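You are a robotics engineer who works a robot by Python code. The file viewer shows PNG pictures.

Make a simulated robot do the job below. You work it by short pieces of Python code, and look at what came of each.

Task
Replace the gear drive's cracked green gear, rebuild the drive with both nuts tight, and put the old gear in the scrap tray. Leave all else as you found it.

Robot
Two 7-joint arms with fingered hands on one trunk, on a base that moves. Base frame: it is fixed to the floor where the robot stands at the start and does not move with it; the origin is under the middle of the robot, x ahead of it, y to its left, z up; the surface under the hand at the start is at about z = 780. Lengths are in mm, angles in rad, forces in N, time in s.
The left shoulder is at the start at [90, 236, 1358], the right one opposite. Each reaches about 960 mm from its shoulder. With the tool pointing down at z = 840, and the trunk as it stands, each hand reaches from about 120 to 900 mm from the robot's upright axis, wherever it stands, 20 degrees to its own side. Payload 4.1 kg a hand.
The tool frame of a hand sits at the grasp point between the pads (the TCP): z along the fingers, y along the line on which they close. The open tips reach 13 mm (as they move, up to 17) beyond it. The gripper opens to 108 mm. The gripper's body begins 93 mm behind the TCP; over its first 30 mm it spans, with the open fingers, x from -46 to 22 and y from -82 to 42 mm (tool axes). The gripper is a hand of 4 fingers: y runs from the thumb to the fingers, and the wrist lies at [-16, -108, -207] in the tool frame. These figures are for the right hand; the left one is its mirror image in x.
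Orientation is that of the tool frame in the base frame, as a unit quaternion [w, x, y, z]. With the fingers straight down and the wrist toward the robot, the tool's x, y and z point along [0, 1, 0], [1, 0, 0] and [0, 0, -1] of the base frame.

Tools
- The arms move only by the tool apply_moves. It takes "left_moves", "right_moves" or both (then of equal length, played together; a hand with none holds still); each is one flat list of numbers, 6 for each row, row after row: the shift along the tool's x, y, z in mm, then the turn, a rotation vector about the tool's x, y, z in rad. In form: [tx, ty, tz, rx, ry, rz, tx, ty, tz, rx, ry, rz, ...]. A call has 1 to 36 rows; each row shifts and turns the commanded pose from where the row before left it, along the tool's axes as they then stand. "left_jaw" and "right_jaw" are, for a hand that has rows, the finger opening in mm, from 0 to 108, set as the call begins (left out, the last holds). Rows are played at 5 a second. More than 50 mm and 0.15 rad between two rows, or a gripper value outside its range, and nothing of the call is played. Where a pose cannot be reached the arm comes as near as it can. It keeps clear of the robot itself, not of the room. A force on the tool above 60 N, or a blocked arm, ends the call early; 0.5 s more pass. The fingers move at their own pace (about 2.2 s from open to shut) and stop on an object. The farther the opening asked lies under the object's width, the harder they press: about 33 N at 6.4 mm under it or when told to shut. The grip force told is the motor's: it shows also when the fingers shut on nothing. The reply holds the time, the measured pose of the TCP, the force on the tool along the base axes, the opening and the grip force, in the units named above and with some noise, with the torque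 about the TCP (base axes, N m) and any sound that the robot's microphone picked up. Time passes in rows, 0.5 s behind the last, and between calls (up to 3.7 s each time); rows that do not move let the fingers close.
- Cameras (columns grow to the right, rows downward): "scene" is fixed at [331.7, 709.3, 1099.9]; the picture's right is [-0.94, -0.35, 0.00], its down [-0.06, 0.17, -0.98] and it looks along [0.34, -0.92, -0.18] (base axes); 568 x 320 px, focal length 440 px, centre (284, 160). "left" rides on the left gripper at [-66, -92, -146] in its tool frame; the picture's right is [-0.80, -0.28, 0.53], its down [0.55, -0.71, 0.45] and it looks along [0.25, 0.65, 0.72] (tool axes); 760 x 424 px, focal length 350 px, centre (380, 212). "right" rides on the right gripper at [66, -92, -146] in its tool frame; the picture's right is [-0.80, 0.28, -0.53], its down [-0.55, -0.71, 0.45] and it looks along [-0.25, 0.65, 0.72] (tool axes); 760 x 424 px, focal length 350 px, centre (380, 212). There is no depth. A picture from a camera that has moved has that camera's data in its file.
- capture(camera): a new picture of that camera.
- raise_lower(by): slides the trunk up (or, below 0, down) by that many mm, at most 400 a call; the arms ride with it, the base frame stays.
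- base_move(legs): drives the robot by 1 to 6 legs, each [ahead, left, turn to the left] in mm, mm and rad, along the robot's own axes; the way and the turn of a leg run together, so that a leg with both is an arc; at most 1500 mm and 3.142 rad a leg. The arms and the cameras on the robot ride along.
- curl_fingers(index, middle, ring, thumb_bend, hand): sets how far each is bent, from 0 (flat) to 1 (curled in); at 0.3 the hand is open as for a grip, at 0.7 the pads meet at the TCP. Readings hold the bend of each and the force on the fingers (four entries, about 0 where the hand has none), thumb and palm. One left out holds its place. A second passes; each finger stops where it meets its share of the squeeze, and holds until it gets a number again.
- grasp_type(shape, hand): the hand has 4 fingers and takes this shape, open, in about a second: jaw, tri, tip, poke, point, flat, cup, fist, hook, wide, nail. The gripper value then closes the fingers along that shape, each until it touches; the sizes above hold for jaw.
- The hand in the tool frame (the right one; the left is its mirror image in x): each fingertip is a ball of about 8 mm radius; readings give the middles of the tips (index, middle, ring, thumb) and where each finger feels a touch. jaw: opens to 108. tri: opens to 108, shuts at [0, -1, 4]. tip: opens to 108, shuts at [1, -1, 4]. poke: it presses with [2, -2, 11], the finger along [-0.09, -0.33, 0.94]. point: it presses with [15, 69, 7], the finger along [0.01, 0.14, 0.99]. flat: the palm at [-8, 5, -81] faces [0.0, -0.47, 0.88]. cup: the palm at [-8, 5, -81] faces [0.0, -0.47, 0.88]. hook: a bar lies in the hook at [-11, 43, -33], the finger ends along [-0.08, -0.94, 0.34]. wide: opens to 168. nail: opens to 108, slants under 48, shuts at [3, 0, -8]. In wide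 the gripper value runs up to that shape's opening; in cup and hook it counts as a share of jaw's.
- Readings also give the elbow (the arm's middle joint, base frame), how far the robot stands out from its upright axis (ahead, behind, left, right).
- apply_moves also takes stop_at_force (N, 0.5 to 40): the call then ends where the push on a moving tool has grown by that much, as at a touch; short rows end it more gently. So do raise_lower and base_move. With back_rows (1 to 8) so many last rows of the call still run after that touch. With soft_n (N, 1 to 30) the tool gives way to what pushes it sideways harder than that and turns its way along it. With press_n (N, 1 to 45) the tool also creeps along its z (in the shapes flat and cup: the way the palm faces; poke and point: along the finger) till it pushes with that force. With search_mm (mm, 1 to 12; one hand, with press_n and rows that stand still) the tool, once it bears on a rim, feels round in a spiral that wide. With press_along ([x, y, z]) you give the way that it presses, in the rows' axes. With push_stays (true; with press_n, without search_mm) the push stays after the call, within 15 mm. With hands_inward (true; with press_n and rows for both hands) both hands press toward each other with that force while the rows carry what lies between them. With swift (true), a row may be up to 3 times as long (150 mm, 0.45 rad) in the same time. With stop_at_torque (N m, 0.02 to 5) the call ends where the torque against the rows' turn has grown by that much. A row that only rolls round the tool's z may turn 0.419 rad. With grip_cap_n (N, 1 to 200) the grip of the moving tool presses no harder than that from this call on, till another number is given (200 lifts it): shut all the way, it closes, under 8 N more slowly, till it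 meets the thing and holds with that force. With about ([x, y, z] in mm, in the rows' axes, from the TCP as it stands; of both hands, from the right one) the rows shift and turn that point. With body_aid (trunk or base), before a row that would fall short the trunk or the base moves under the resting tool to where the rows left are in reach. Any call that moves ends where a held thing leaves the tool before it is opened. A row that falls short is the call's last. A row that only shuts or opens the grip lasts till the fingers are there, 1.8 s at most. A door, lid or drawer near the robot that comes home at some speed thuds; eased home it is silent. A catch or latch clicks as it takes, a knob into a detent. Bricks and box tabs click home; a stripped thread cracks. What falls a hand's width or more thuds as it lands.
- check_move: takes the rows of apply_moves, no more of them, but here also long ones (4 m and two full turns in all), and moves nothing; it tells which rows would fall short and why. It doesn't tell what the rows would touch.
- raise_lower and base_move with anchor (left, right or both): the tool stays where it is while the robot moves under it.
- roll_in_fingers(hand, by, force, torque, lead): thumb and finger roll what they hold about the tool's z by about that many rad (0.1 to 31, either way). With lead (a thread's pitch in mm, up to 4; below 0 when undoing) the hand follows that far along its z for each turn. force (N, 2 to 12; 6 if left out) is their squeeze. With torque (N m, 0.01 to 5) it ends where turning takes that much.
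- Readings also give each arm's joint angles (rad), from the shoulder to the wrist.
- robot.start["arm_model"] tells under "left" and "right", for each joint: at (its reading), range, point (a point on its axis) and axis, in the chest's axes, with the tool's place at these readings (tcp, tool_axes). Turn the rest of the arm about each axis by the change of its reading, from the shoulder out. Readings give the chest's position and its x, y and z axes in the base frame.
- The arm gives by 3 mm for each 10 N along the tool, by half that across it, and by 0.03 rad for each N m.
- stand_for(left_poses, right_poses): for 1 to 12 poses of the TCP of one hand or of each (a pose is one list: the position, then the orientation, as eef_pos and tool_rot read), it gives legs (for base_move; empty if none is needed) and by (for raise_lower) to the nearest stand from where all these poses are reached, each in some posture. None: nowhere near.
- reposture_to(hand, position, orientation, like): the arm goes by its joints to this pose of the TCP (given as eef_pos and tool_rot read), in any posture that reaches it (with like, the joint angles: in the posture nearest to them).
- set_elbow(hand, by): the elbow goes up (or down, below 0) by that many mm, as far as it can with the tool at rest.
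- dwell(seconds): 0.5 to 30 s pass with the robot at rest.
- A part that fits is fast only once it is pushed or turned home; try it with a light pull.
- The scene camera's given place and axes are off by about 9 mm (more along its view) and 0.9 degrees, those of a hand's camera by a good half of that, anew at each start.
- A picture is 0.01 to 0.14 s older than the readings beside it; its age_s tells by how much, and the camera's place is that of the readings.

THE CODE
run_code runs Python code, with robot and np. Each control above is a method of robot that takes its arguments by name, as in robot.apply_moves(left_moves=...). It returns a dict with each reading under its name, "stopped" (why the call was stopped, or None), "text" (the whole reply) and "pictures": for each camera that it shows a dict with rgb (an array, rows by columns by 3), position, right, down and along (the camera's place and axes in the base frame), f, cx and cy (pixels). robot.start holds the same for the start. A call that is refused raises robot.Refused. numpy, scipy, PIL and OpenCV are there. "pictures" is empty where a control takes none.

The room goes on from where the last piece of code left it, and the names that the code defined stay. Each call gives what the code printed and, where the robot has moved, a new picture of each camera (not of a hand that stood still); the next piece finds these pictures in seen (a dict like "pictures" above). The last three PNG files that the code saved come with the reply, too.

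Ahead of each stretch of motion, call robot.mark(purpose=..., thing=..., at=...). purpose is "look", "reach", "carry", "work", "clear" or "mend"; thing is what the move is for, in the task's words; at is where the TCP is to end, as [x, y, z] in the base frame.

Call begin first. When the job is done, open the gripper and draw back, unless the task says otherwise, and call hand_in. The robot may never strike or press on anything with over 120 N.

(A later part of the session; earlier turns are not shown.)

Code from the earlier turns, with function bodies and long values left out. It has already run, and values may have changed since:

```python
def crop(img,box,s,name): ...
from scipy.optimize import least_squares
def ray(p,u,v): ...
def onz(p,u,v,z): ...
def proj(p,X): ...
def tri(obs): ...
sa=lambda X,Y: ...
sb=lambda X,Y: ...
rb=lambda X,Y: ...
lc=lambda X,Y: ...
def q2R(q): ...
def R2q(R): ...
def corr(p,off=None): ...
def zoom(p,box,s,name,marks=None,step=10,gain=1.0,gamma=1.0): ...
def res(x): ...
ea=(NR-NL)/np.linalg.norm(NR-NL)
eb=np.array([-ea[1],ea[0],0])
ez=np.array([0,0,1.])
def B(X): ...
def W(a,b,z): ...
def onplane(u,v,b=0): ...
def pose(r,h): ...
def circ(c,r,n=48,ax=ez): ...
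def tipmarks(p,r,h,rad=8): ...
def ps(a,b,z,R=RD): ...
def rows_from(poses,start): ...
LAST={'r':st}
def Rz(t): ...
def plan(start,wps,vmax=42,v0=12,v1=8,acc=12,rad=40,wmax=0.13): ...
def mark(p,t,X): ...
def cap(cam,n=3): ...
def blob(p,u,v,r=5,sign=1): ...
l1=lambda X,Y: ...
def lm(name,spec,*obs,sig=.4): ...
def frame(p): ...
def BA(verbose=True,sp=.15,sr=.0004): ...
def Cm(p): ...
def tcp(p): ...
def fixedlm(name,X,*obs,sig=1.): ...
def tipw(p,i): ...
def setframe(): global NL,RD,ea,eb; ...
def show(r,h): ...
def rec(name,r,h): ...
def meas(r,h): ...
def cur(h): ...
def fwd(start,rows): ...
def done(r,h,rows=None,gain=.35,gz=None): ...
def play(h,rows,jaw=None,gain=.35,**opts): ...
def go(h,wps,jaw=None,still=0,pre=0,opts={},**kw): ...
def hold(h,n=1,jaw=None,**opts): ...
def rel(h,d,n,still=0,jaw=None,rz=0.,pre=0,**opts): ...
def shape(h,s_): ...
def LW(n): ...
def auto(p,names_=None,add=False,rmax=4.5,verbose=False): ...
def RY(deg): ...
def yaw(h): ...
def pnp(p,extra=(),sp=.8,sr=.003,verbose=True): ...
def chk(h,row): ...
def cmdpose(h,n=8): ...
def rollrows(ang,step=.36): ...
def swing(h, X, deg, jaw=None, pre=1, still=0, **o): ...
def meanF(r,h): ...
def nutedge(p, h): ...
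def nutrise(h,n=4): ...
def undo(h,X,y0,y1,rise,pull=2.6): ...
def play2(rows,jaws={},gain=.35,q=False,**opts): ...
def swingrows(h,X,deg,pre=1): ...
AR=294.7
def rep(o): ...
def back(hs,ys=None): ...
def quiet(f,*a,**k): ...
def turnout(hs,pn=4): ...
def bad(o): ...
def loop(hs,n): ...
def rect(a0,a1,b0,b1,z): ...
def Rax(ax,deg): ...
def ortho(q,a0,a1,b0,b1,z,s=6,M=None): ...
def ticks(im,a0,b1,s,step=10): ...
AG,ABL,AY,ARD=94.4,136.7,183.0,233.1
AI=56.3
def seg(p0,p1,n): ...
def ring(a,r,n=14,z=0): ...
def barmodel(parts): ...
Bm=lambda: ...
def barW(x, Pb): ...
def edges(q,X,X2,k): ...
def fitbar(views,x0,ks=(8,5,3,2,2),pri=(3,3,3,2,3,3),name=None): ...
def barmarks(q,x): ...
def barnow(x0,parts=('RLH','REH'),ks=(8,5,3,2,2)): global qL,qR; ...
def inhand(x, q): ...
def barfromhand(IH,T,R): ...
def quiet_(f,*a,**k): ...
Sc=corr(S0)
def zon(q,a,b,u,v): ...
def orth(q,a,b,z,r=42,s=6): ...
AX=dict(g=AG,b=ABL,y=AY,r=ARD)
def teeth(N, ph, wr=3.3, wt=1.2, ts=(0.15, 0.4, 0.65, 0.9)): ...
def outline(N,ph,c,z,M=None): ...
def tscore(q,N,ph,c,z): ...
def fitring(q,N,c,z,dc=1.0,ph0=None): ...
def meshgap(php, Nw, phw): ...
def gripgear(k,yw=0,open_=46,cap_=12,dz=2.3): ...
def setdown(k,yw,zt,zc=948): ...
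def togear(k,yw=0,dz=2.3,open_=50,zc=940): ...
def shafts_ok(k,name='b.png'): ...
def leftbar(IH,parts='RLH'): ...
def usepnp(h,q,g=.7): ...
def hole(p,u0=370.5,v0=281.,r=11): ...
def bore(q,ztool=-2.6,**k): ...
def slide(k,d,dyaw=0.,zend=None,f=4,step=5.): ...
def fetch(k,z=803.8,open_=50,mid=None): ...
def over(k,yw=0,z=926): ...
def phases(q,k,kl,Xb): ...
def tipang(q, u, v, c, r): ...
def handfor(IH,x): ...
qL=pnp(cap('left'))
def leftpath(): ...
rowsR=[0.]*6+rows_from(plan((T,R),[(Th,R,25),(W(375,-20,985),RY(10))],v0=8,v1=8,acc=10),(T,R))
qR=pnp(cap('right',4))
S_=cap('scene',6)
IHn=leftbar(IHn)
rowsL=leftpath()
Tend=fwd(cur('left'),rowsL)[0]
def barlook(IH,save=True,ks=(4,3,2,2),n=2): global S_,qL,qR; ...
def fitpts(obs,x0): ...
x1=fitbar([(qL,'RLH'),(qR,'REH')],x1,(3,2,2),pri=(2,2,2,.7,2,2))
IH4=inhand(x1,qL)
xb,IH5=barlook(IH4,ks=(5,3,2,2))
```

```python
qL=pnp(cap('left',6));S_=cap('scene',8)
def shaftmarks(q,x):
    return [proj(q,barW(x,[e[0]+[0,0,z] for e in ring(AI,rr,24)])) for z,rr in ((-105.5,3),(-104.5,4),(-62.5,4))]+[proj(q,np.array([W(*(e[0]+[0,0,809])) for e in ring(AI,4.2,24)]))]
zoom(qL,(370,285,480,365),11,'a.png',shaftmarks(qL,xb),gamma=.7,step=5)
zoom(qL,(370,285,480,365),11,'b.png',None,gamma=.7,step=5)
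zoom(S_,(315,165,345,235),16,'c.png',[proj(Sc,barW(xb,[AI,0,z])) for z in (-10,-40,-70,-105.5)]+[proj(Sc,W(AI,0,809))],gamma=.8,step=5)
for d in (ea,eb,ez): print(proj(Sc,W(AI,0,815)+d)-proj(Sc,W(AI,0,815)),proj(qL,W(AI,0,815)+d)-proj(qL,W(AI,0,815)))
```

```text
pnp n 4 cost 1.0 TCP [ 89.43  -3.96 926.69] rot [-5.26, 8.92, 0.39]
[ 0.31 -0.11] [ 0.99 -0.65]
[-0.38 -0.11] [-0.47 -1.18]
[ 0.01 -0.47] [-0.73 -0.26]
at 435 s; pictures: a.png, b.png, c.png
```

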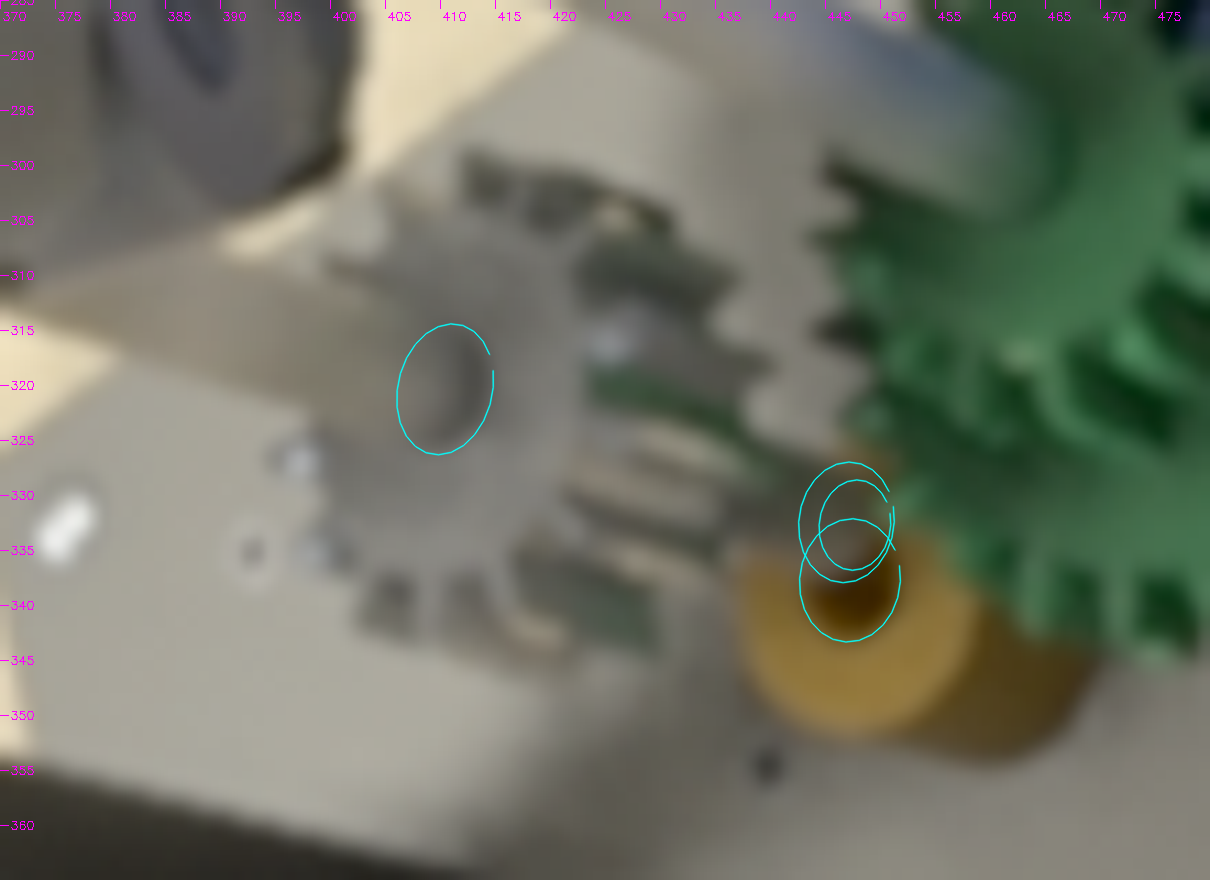

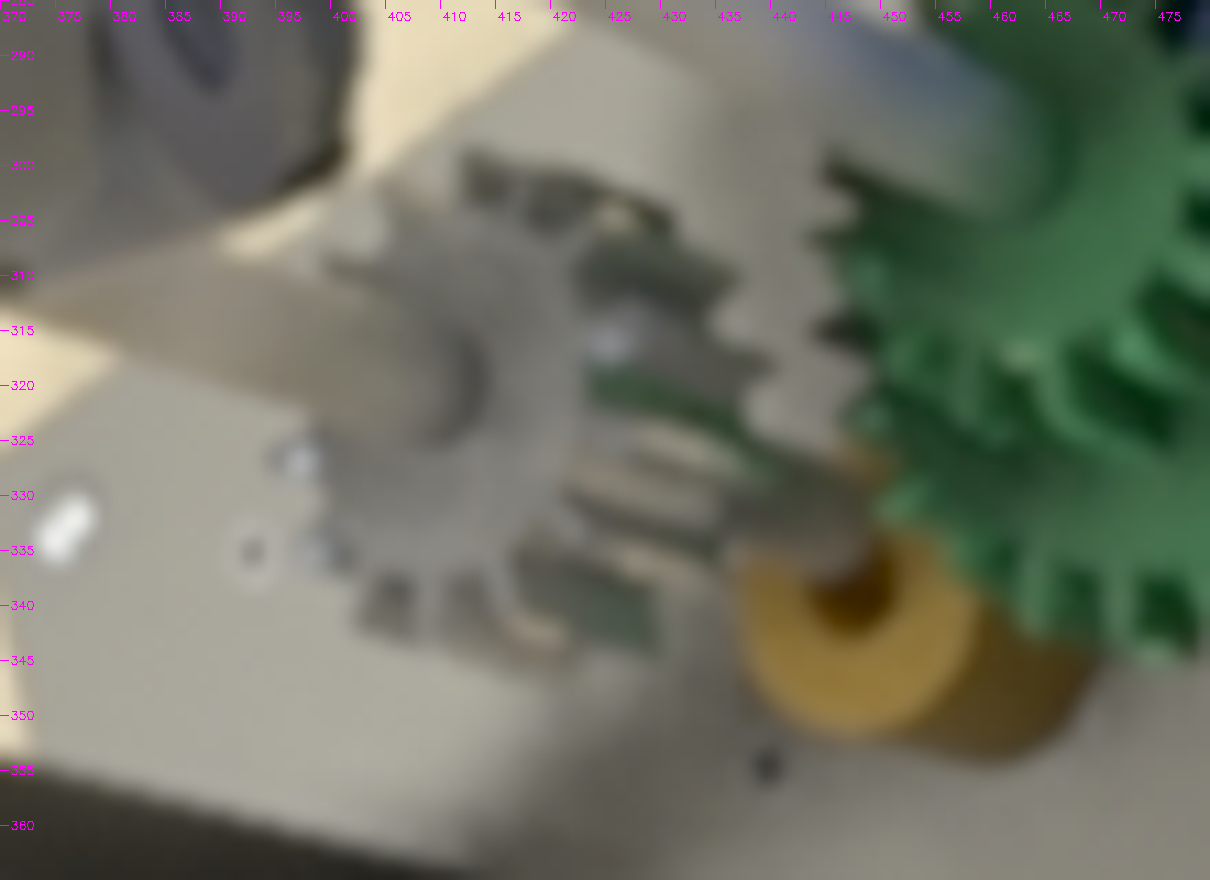

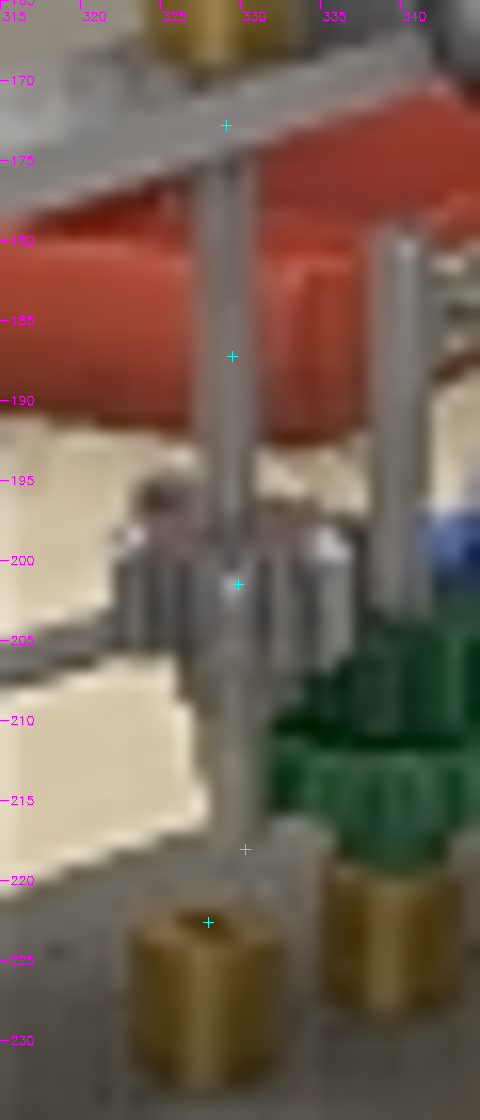

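```python
def barto(IH,q,xs,still=0,**o):
    st=(q['T'],q['R']);rows=rows_from([handfor(IH,x) for x in xs],st)+[0.]*6*still
    return play('left',rows,gain=0,**o)
xb,IH5=quiet_(barlook,IH5,save=False,ks=(3,2,2),n=3)
xt=np.array([0,0,28.5,-.1,.7,0]);xs=[xb+(xt-xb)*f for f in (.35,.8,1)]
mark('carry','top bar',handfor(IH5,[0,0,0,0,0,0])[0])
r=barto(IH5,qL,xs)
xb,IH6=barlook(IH5,ks=(7,5,3,2,2))
```

```text
t=435.7 left est=[ 88.24  -6.08 919.66] pred=[ 88.24  -6.08 919.66] read=[ 88.35  -4.07 919.2 ] cam=[ 88.5   -4.55 921.19] rot=[-6.28 12.38  0.99]
   Fabz=[-0.28 -0.35 -0.9 ] Mabz=[-0.03, -0.05, 0.02] w=19.7 g=13.3 stop=None
   tips [[-10.5, 22.2, 6.0], [8.6, 20.3, 6.2], [28.5, 32.2, -0.6], [-1.0, -10.8, 4.4]] ff [6.1, 7.0, 0.1, 0.0, 13.5, 0.0]
   > left_touch: [[-10.8, 18.2, 7.0], [9.2, 19.2, 7.9], -, [-1.1, -8.9, 4.1]]
   > stops so far: 1
pnp n 5 cost 0.8 TCP [ 87.79  -3.99 921.24] rot [-6.33, 12.47, 0.92]
pred [-0.95  1.02 28.92  0.03  0.72 -0.13]
bar [-0.98, 1.1, 28.91, 0.07, 0.04, -0.12] sd [0.05, 0.11, 0.09, 0.18, 0.04, 0.04] med 0.35 227
   hole offsets {'L': [-1.0, 1.3, 29.0], 'i': [-1.0, 1.2, 28.9], 'g': [-1.0, 1.1, 28.9], 'b': [-1.0, 1.0, 28.9], 'y': [-1.0, 0.9, 28.9], 'r': [-1.0, 0.8, 28.8], 'R': [-1.0, 0.7, 28.8]}
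   in hand: p [-11.45   5.12   0.41] ang [-6.24, -12.44, 0.8]
tip [-1.05  1.33  4.44]
at 436 s; pictures: scene, left, a.png, b.png, c.png
```

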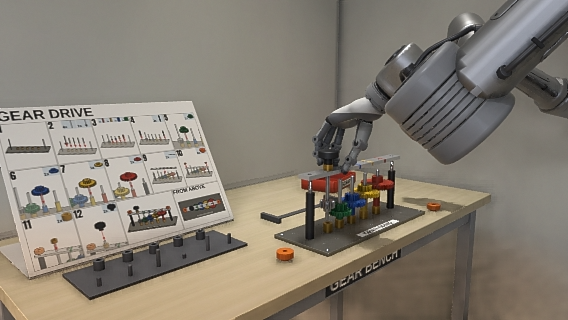

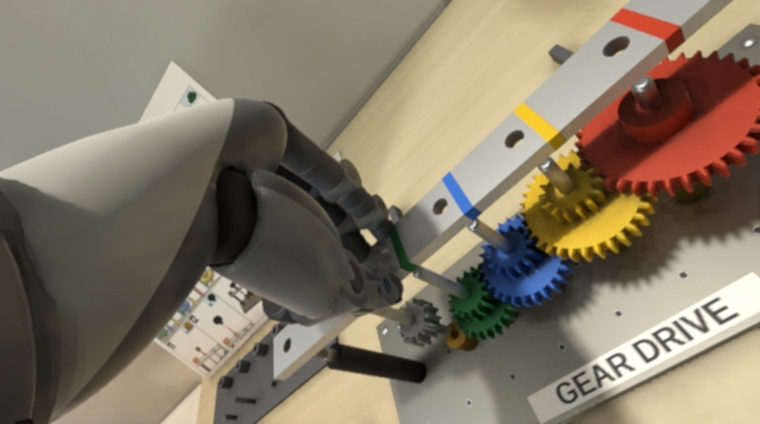

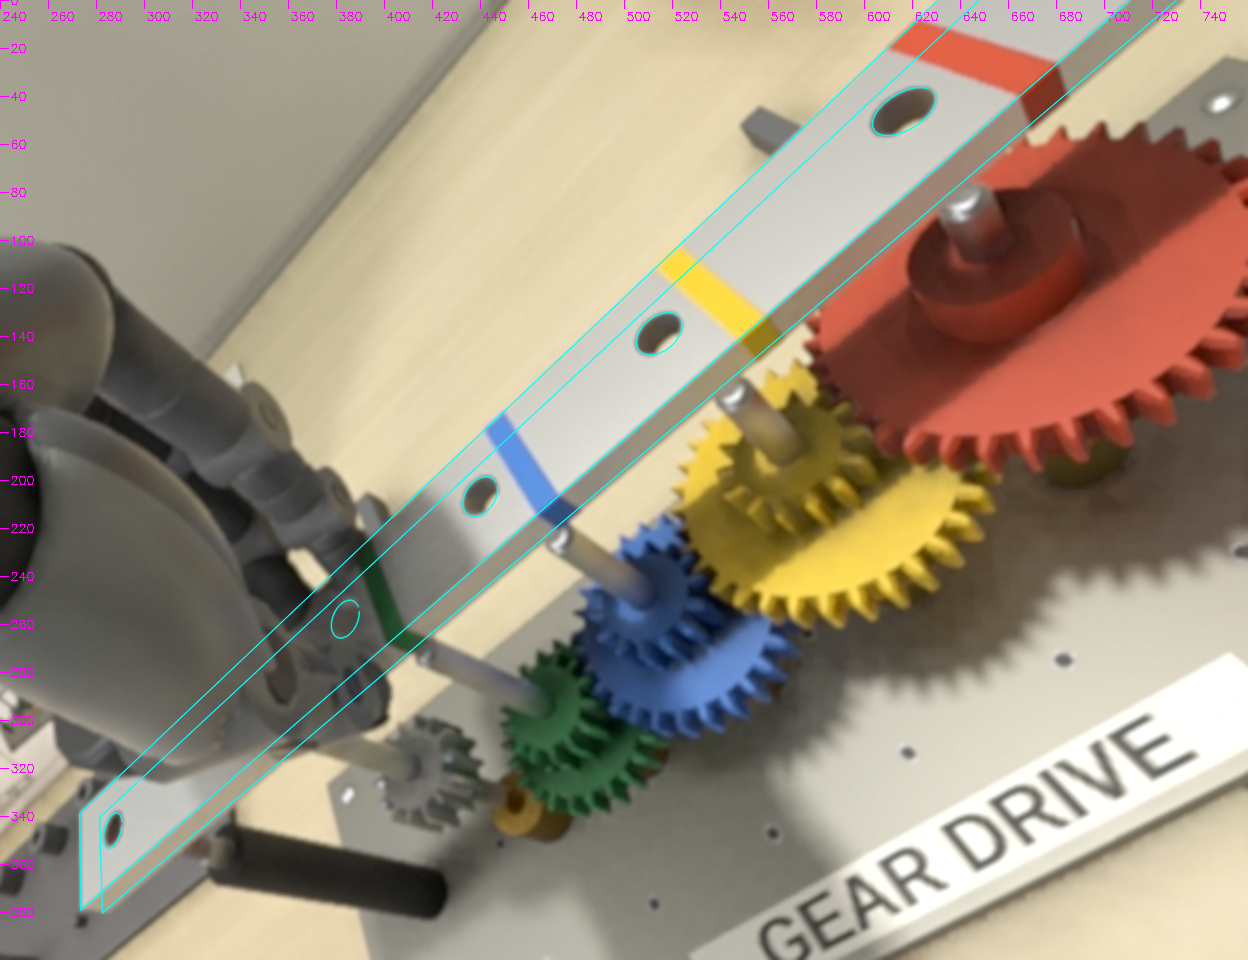

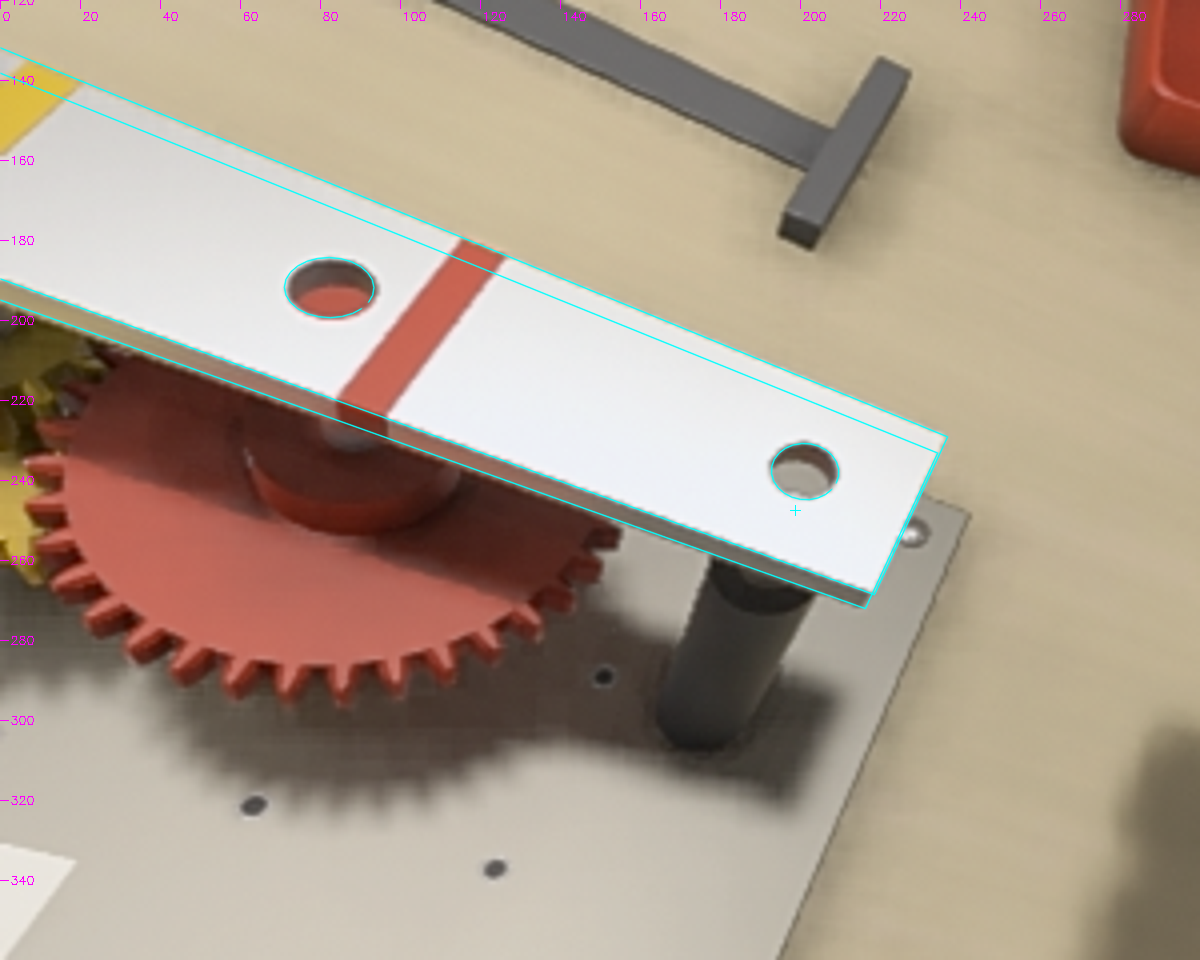

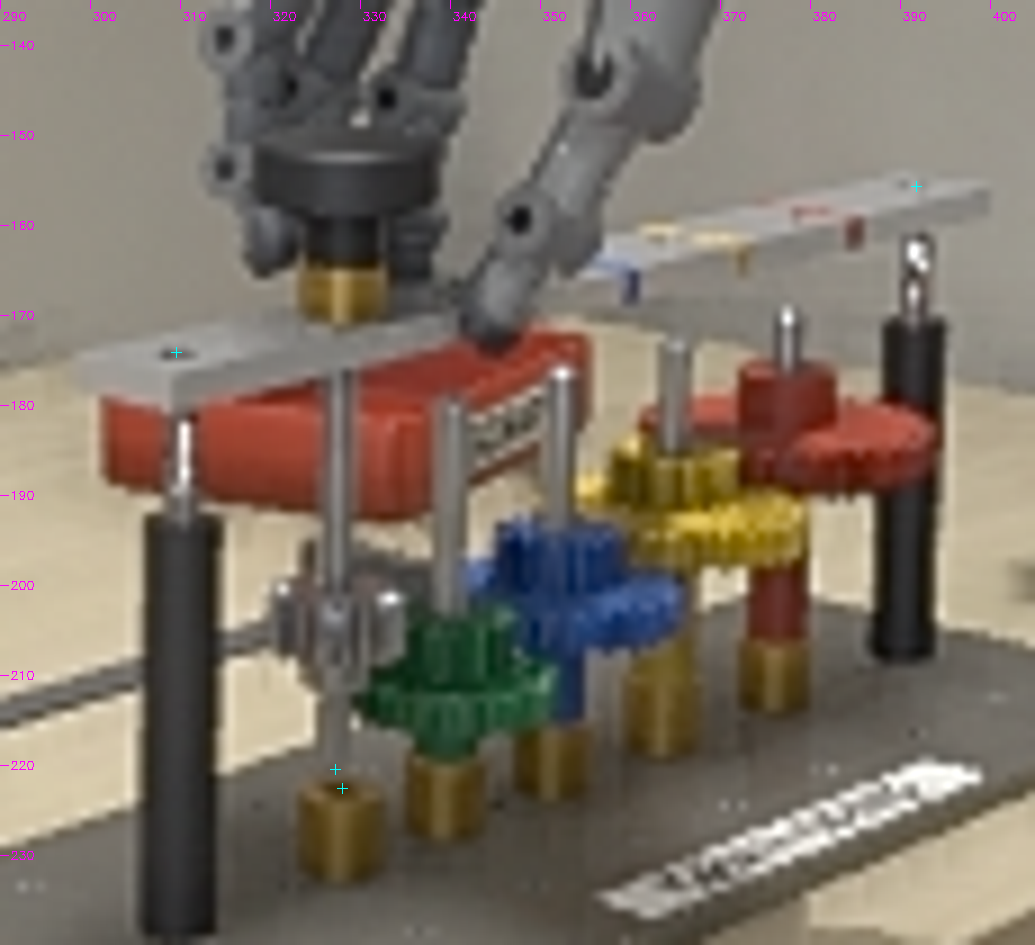

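```python
xs=[[0,0,h,0,p,0] for h,p in ((28,.2),(26,.35),(24,.5),(22,.62),(19.7,.75),(17.3,.88),(15,1.))]
r=barto(IH6,qL,xs,stop_at_force=4)
xb,IH7=barlook(IH6,ks=(7,5,3,2,2))
```

```text
t=437.9 left est=[ 89.55  -6.14 907.46] pred=[ 89.27  -7.22 905.95] read=[ 89.8   -6.05 906.6 ] cam=[ 89.43  -5.68 908.33] rot=[-6.43 13.61  0.99]
   Fabz=[-0.98 -0.01 -0.5 ] Mabz=[0.02, -0.01, 0.03] w=19.8 g=12.7 stop=stopped in row 7 (left hand): the force on the tool changed by as much as was asked; the commanded pose now lies on the row's line, as far along as the tool got
   tips [[-11.4, 22.2, 6.4], [9.1, 20.9, 7.0], [28.5, 32.2, -0.6], [-1.0, -9.9, 3.6]] ff [6.4, 6.6, 0.1, 0.1, 12.6, 0.1]
   > left_touch: [[-13.0, 19.8, 7.6], [5.5, 19.4, 15.4], -, [-0.4, -6.9, 4.1]]
   > stops so far: 1
   > stopped in row 7 (left hand): the force on the tool changed by as much as was asked; the commanded pose now lies on the row's line, as far along as the tool got
pnp n 5 cost 0.3 TCP [ 89.16  -5.51 908.18] rot [-6.42, 13.6, 1.0]
pred [ 0.35 -0.41 15.65  0.17  1.17 -0.15]
bar [0.62, -4.54, 18.43, 10.81, 1.26, 1.96] sd [0.09, 0.23, 0.18, 0.43, 0.1, 0.08] med 0.98 180
   hole offsets {'L': [0.5, -6.9, 20.4], 'i': [0.5, -4.9, 19.4], 'g': [0.5, -3.5, 18.6], 'b': [0.4, -2.0, 17.9], 'y': [0.4, -0.3, 17.0], 'r': [0.3, 1.5, 16.1], 'R': [0.3, 3.7, 14.9]}
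   in hand: p [-11.08   1.34  -2.8 ] ang [4.09, -12.07, 4.14]
tip [-1.99 13.63 -3.36]
at 438 s; pictures: scene, left, a.png, b.png, c.png
```

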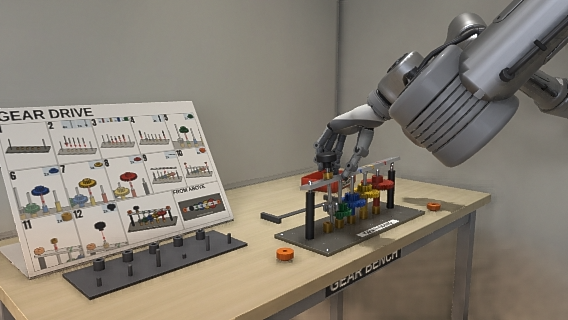

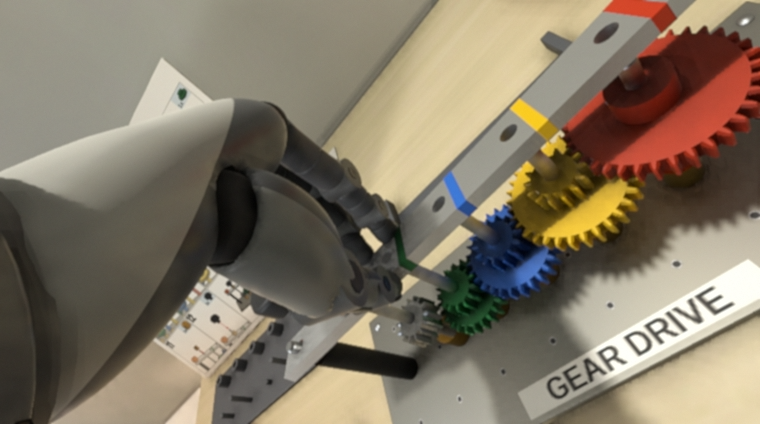

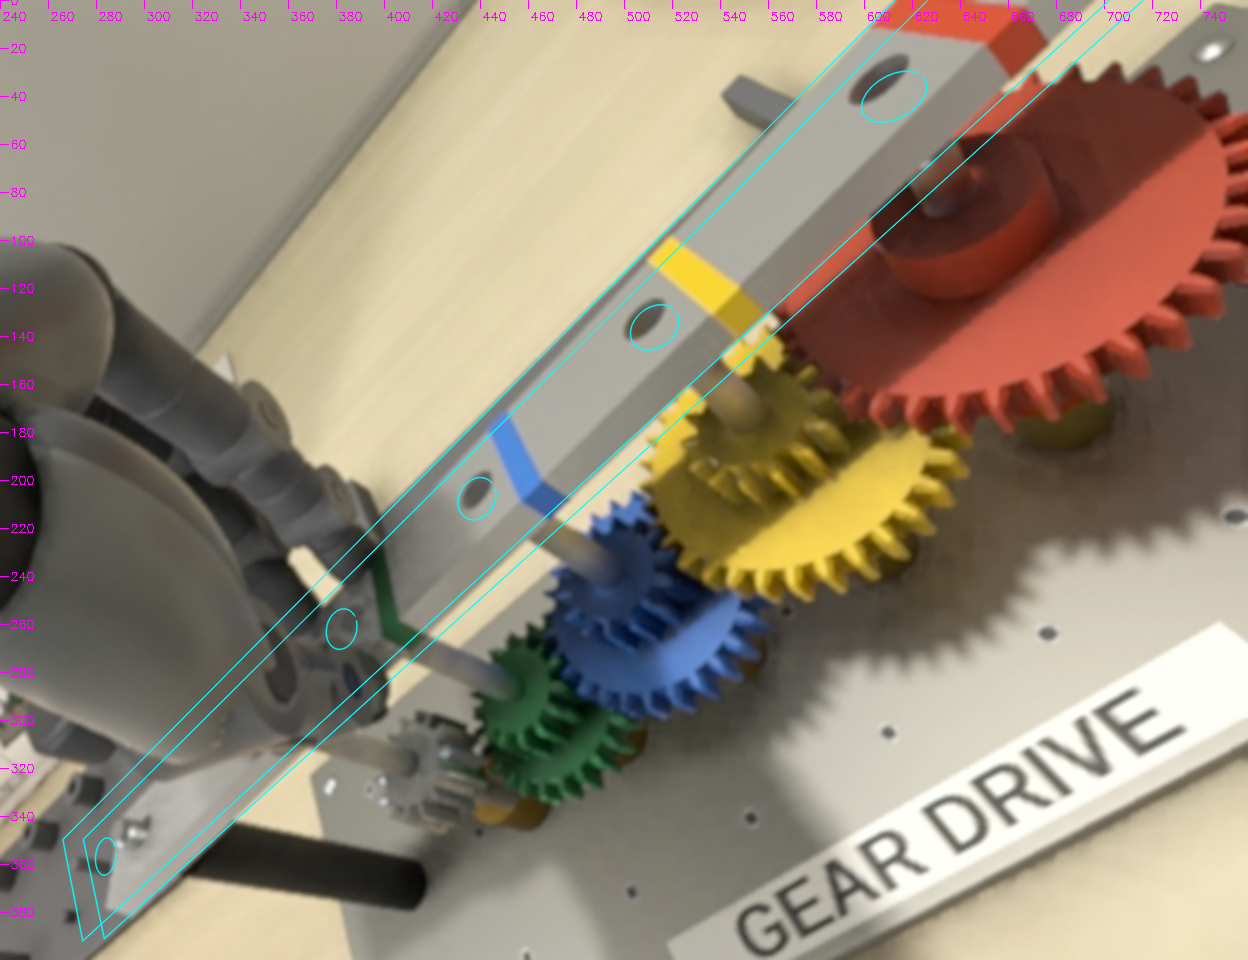

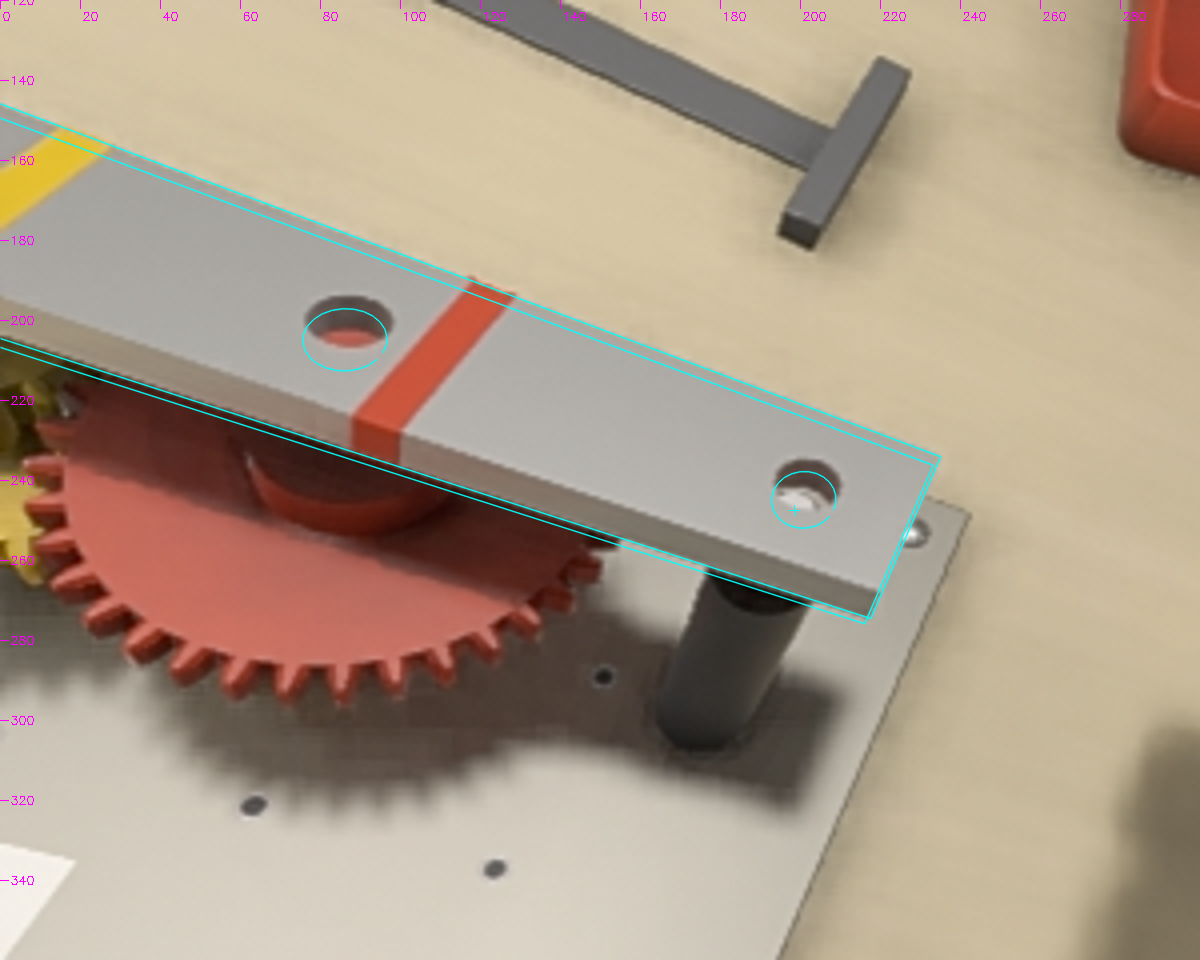

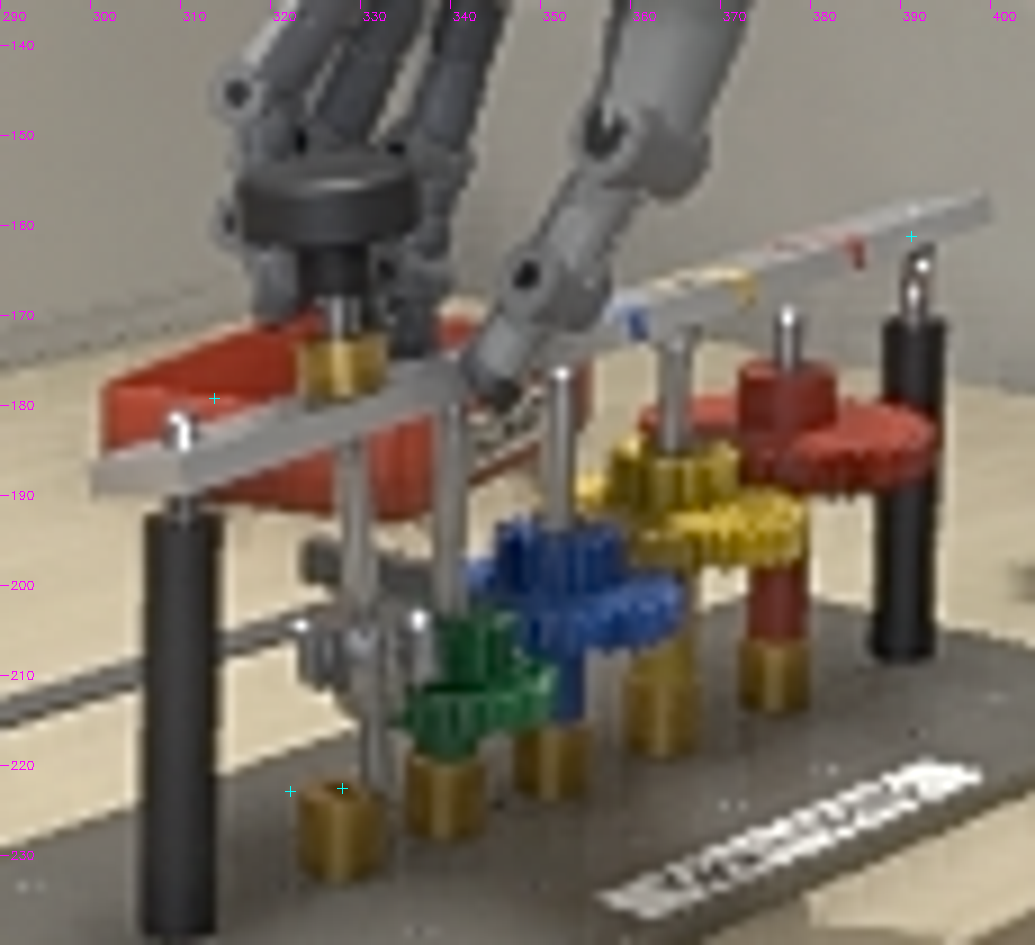

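```python
qL=pnp(cap('left',6));qR=pnp(cap('right',6));S_=cap('scene',8)
for roll0 in (8,14):
    x1=fitpts([(qL,ARD,(606,33)),(qL,AY,(508,132.5)),(qL,ABL,(438.5,203.5)),(qR,ARD,(87,200)),(qR,AR,(202,241.5))],np.array([0,0,13,roll0,-3,0.]))
    x1=fitbar([(qL,'RLH'),(qR,'REH')],x1,(3,2,2,2),pri=(2,2,2,5,2,2))
IH7=inhand(x1,qL);xb=x1
zoom(qL,(240,0,760,400),2.4,'a.png',barmarks(qL,xb),gamma=.8,step=20)
zoom(qL,(340,270,500,370),7,'b.png',[proj(qL,np.array([W(*(e[0]+[0,0,809])) for e in ring(AI,4.2,24)]))],gamma=.7,step=10)
zoom(S_,(295,145,360,240),12,'c.png',[proj(Sc,W(AI,0,809))]+[proj(Sc,barW(xb,[a,0,0])) for a in (0,AI)],gamma=.8,step=5)
r=LAST['r'];print(r['left_touch'],r['left_finger forces'],r['left_bend'])
```

```text
pnp n 5 cost 0.4 TCP [ 89.15  -5.51 908.18] rot [-6.42, 13.6, 1.0]
pnp n 1 cost 0.4 TCP [375.21 -20.06 984.37] rot [0.22, -0.51, 9.89]
[ 0.53  2.24 12.91  8.   -3.05 -0.13] [ 0.   0.   0.1  0.1 -0.1 -0.  -0.1 -0.2  0.1  0.1 -0. ]
bar [0.53, 1.11, 13.39, -12.06, -2.73, -0.12] sd [0.06, 0.2, 0.12, 0.2, 0.04, 0.07] med 0.62 217
   hole offsets {'L': [0.9, -0.5, 8.8], 'i': [0.9, -0.4, 11.5], 'g': [0.8, -0.3, 13.3], 'b': [0.8, -0.1, 15.3], 'y': [0.7, -0.0, 17.5], 'r': [0.7, 0.1, 19.9], 'R': [0.6, 0.3, 22.8]}
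[ 0.53  2.24 12.91 14.   -3.06  0.03] [ 0.   0.   0.1  0.1 -0.1 -0.  -0.1 -0.2  0.1  0.1  0. ]
bar [0.54, 1.14, 13.42, -12.05, -2.73, -0.14] sd [0.06, 0.19, 0.13, 0.2, 0.05, 0.07] med 0.57 221
   hole offsets {'L': [1.0, -0.5, 8.8], 'i': [0.9, -0.3, 11.5], 'g': [0.9, -0.2, 13.3], 'b': [0.8, -0.1, 15.3], 'y': [0.8, -0.0, 17.5], 'r': [0.7, 0.1, 19.9], 'R': [0.6, 0.3, 22.8]}
   in hand: p [-12.16   6.43   2.69] ang [-18.39, -16.41, -0.42]
[[-13.0, 19.8, 7.6], [5.5, 19.4, 15.4], None, [-0.4, -6.9, 4.1]] [6.4, 6.6, 0.1, 0.1, 12.6, 0.1] [0.56, 0.59, 0.53, 0.69]
at 438 s; pictures: a.png, b.png, c.png
```

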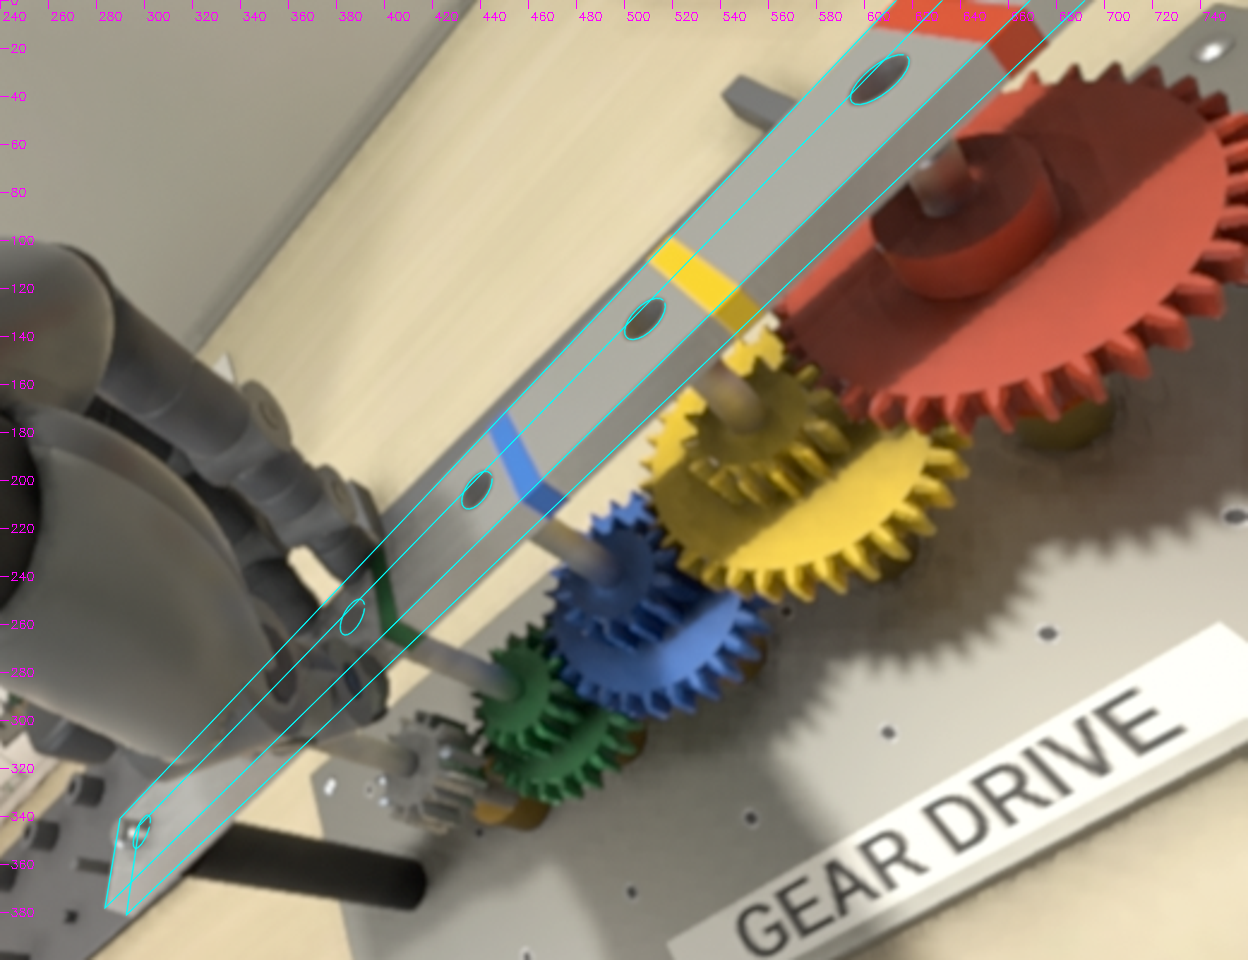

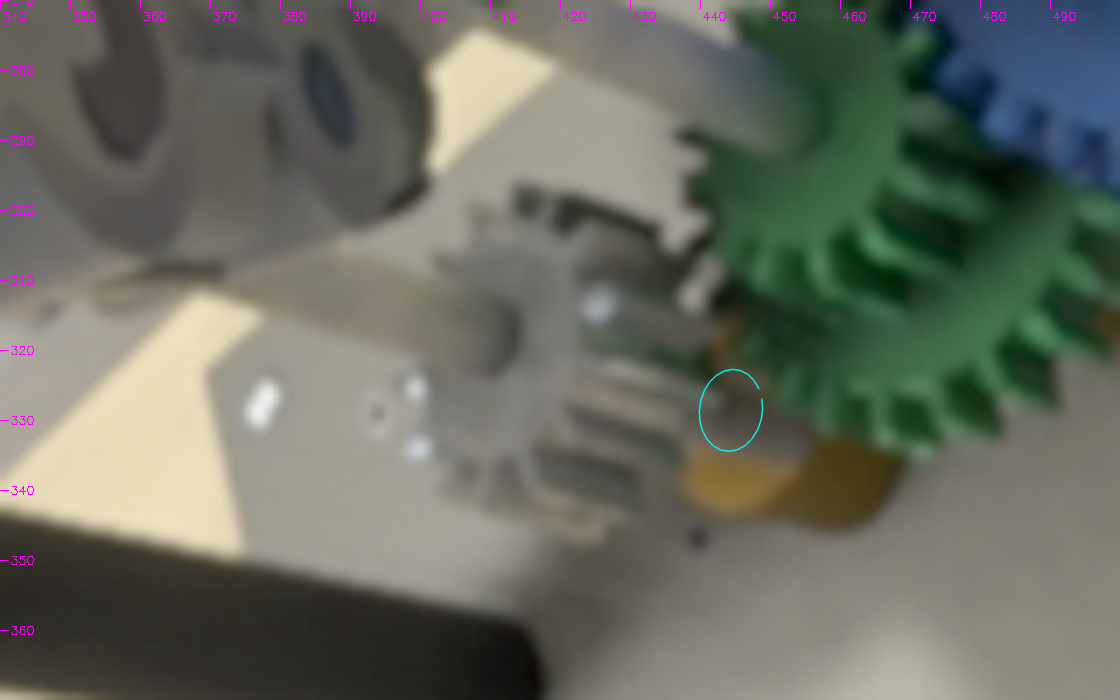

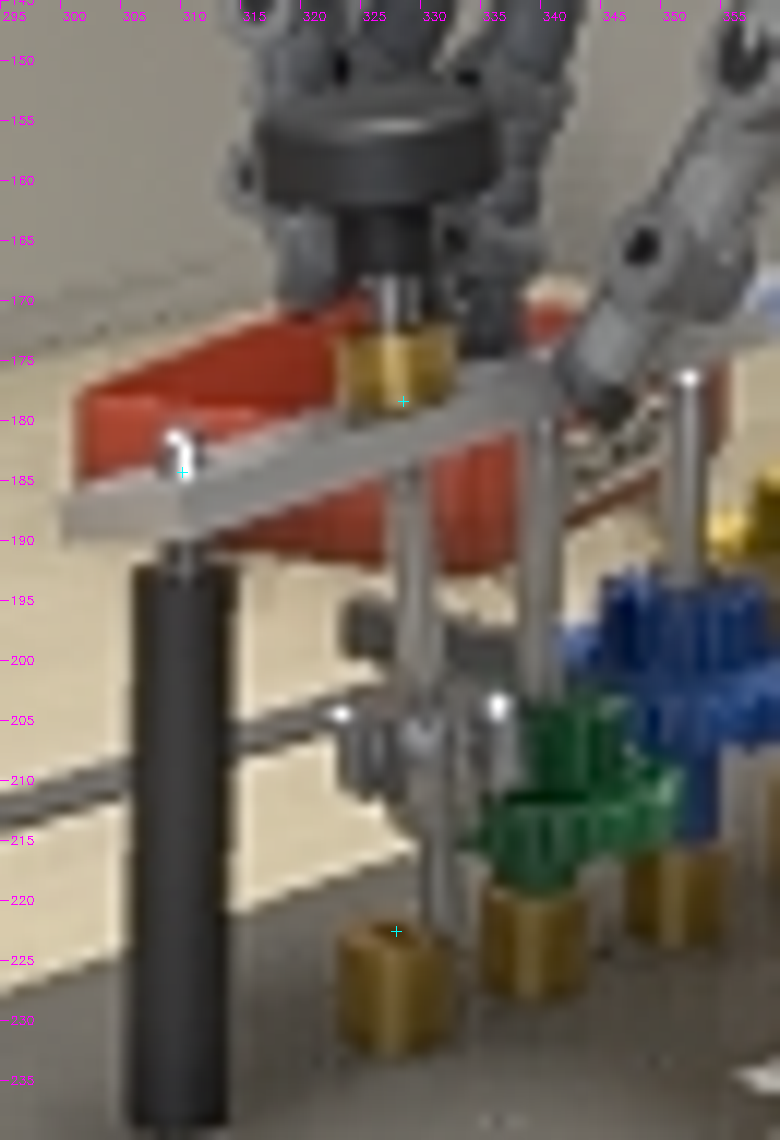

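```python
mark('mend','top bar',cur('left')[0])
r=hold('left',2,jaw=62)
qL=pnp(cap('left',4));qR=pnp(cap('right',4));S_=cap('scene',6)
zoom(qL,(240,0,760,400),2.4,'a.png',barmarks(qL,np.zeros(6)),gamma=.8,step=20)
zoom(qR,(0,120,300,360),4,'b.png',barmarks(qR,np.zeros(6)),gamma=.8,step=20)
zoom(S_,(290,135,405,240),9,'c.png',[proj(Sc,W(AI,0,809))]+[proj(Sc,W(a,0,890)) for a in (0,AR)],gamma=.8)
```

```text
t=440.2 left est=[ 89.6   -6.17 907.61] pred=[ 89.55  -6.14 907.46] read=[ 89.87  -6.46 907.  ] cam=[ 89.55  -6.02 908.75] rot=[-6.43 13.61  1.  ]
   Fabz=[-0.19 -0.31  0.  ] Mabz=[0.03, 0.01, 0.01] w=63.3 g=0.1 stop=None
   tips [[-8.5, 39.1, 5.2], [10.0, 38.7, 3.9], [28.4, 54.5, 0.0], [3.8, -39.2, 2.9]] ff [0.1, 0.0, 0.0, 0.1, 0.0, 0.0]
   > stops so far: 1
pnp n 5 cost 0.3 TCP [ 89.21  -5.92 908.56] rot [-6.43, 13.59, 0.99]
pnp n 1 cost 0.4 TCP [375.08 -20.18 984.5 ] rot [0.21, -0.52, 9.89]
at 440 s; pictures: scene, left, a.png, b.png, c.png
```

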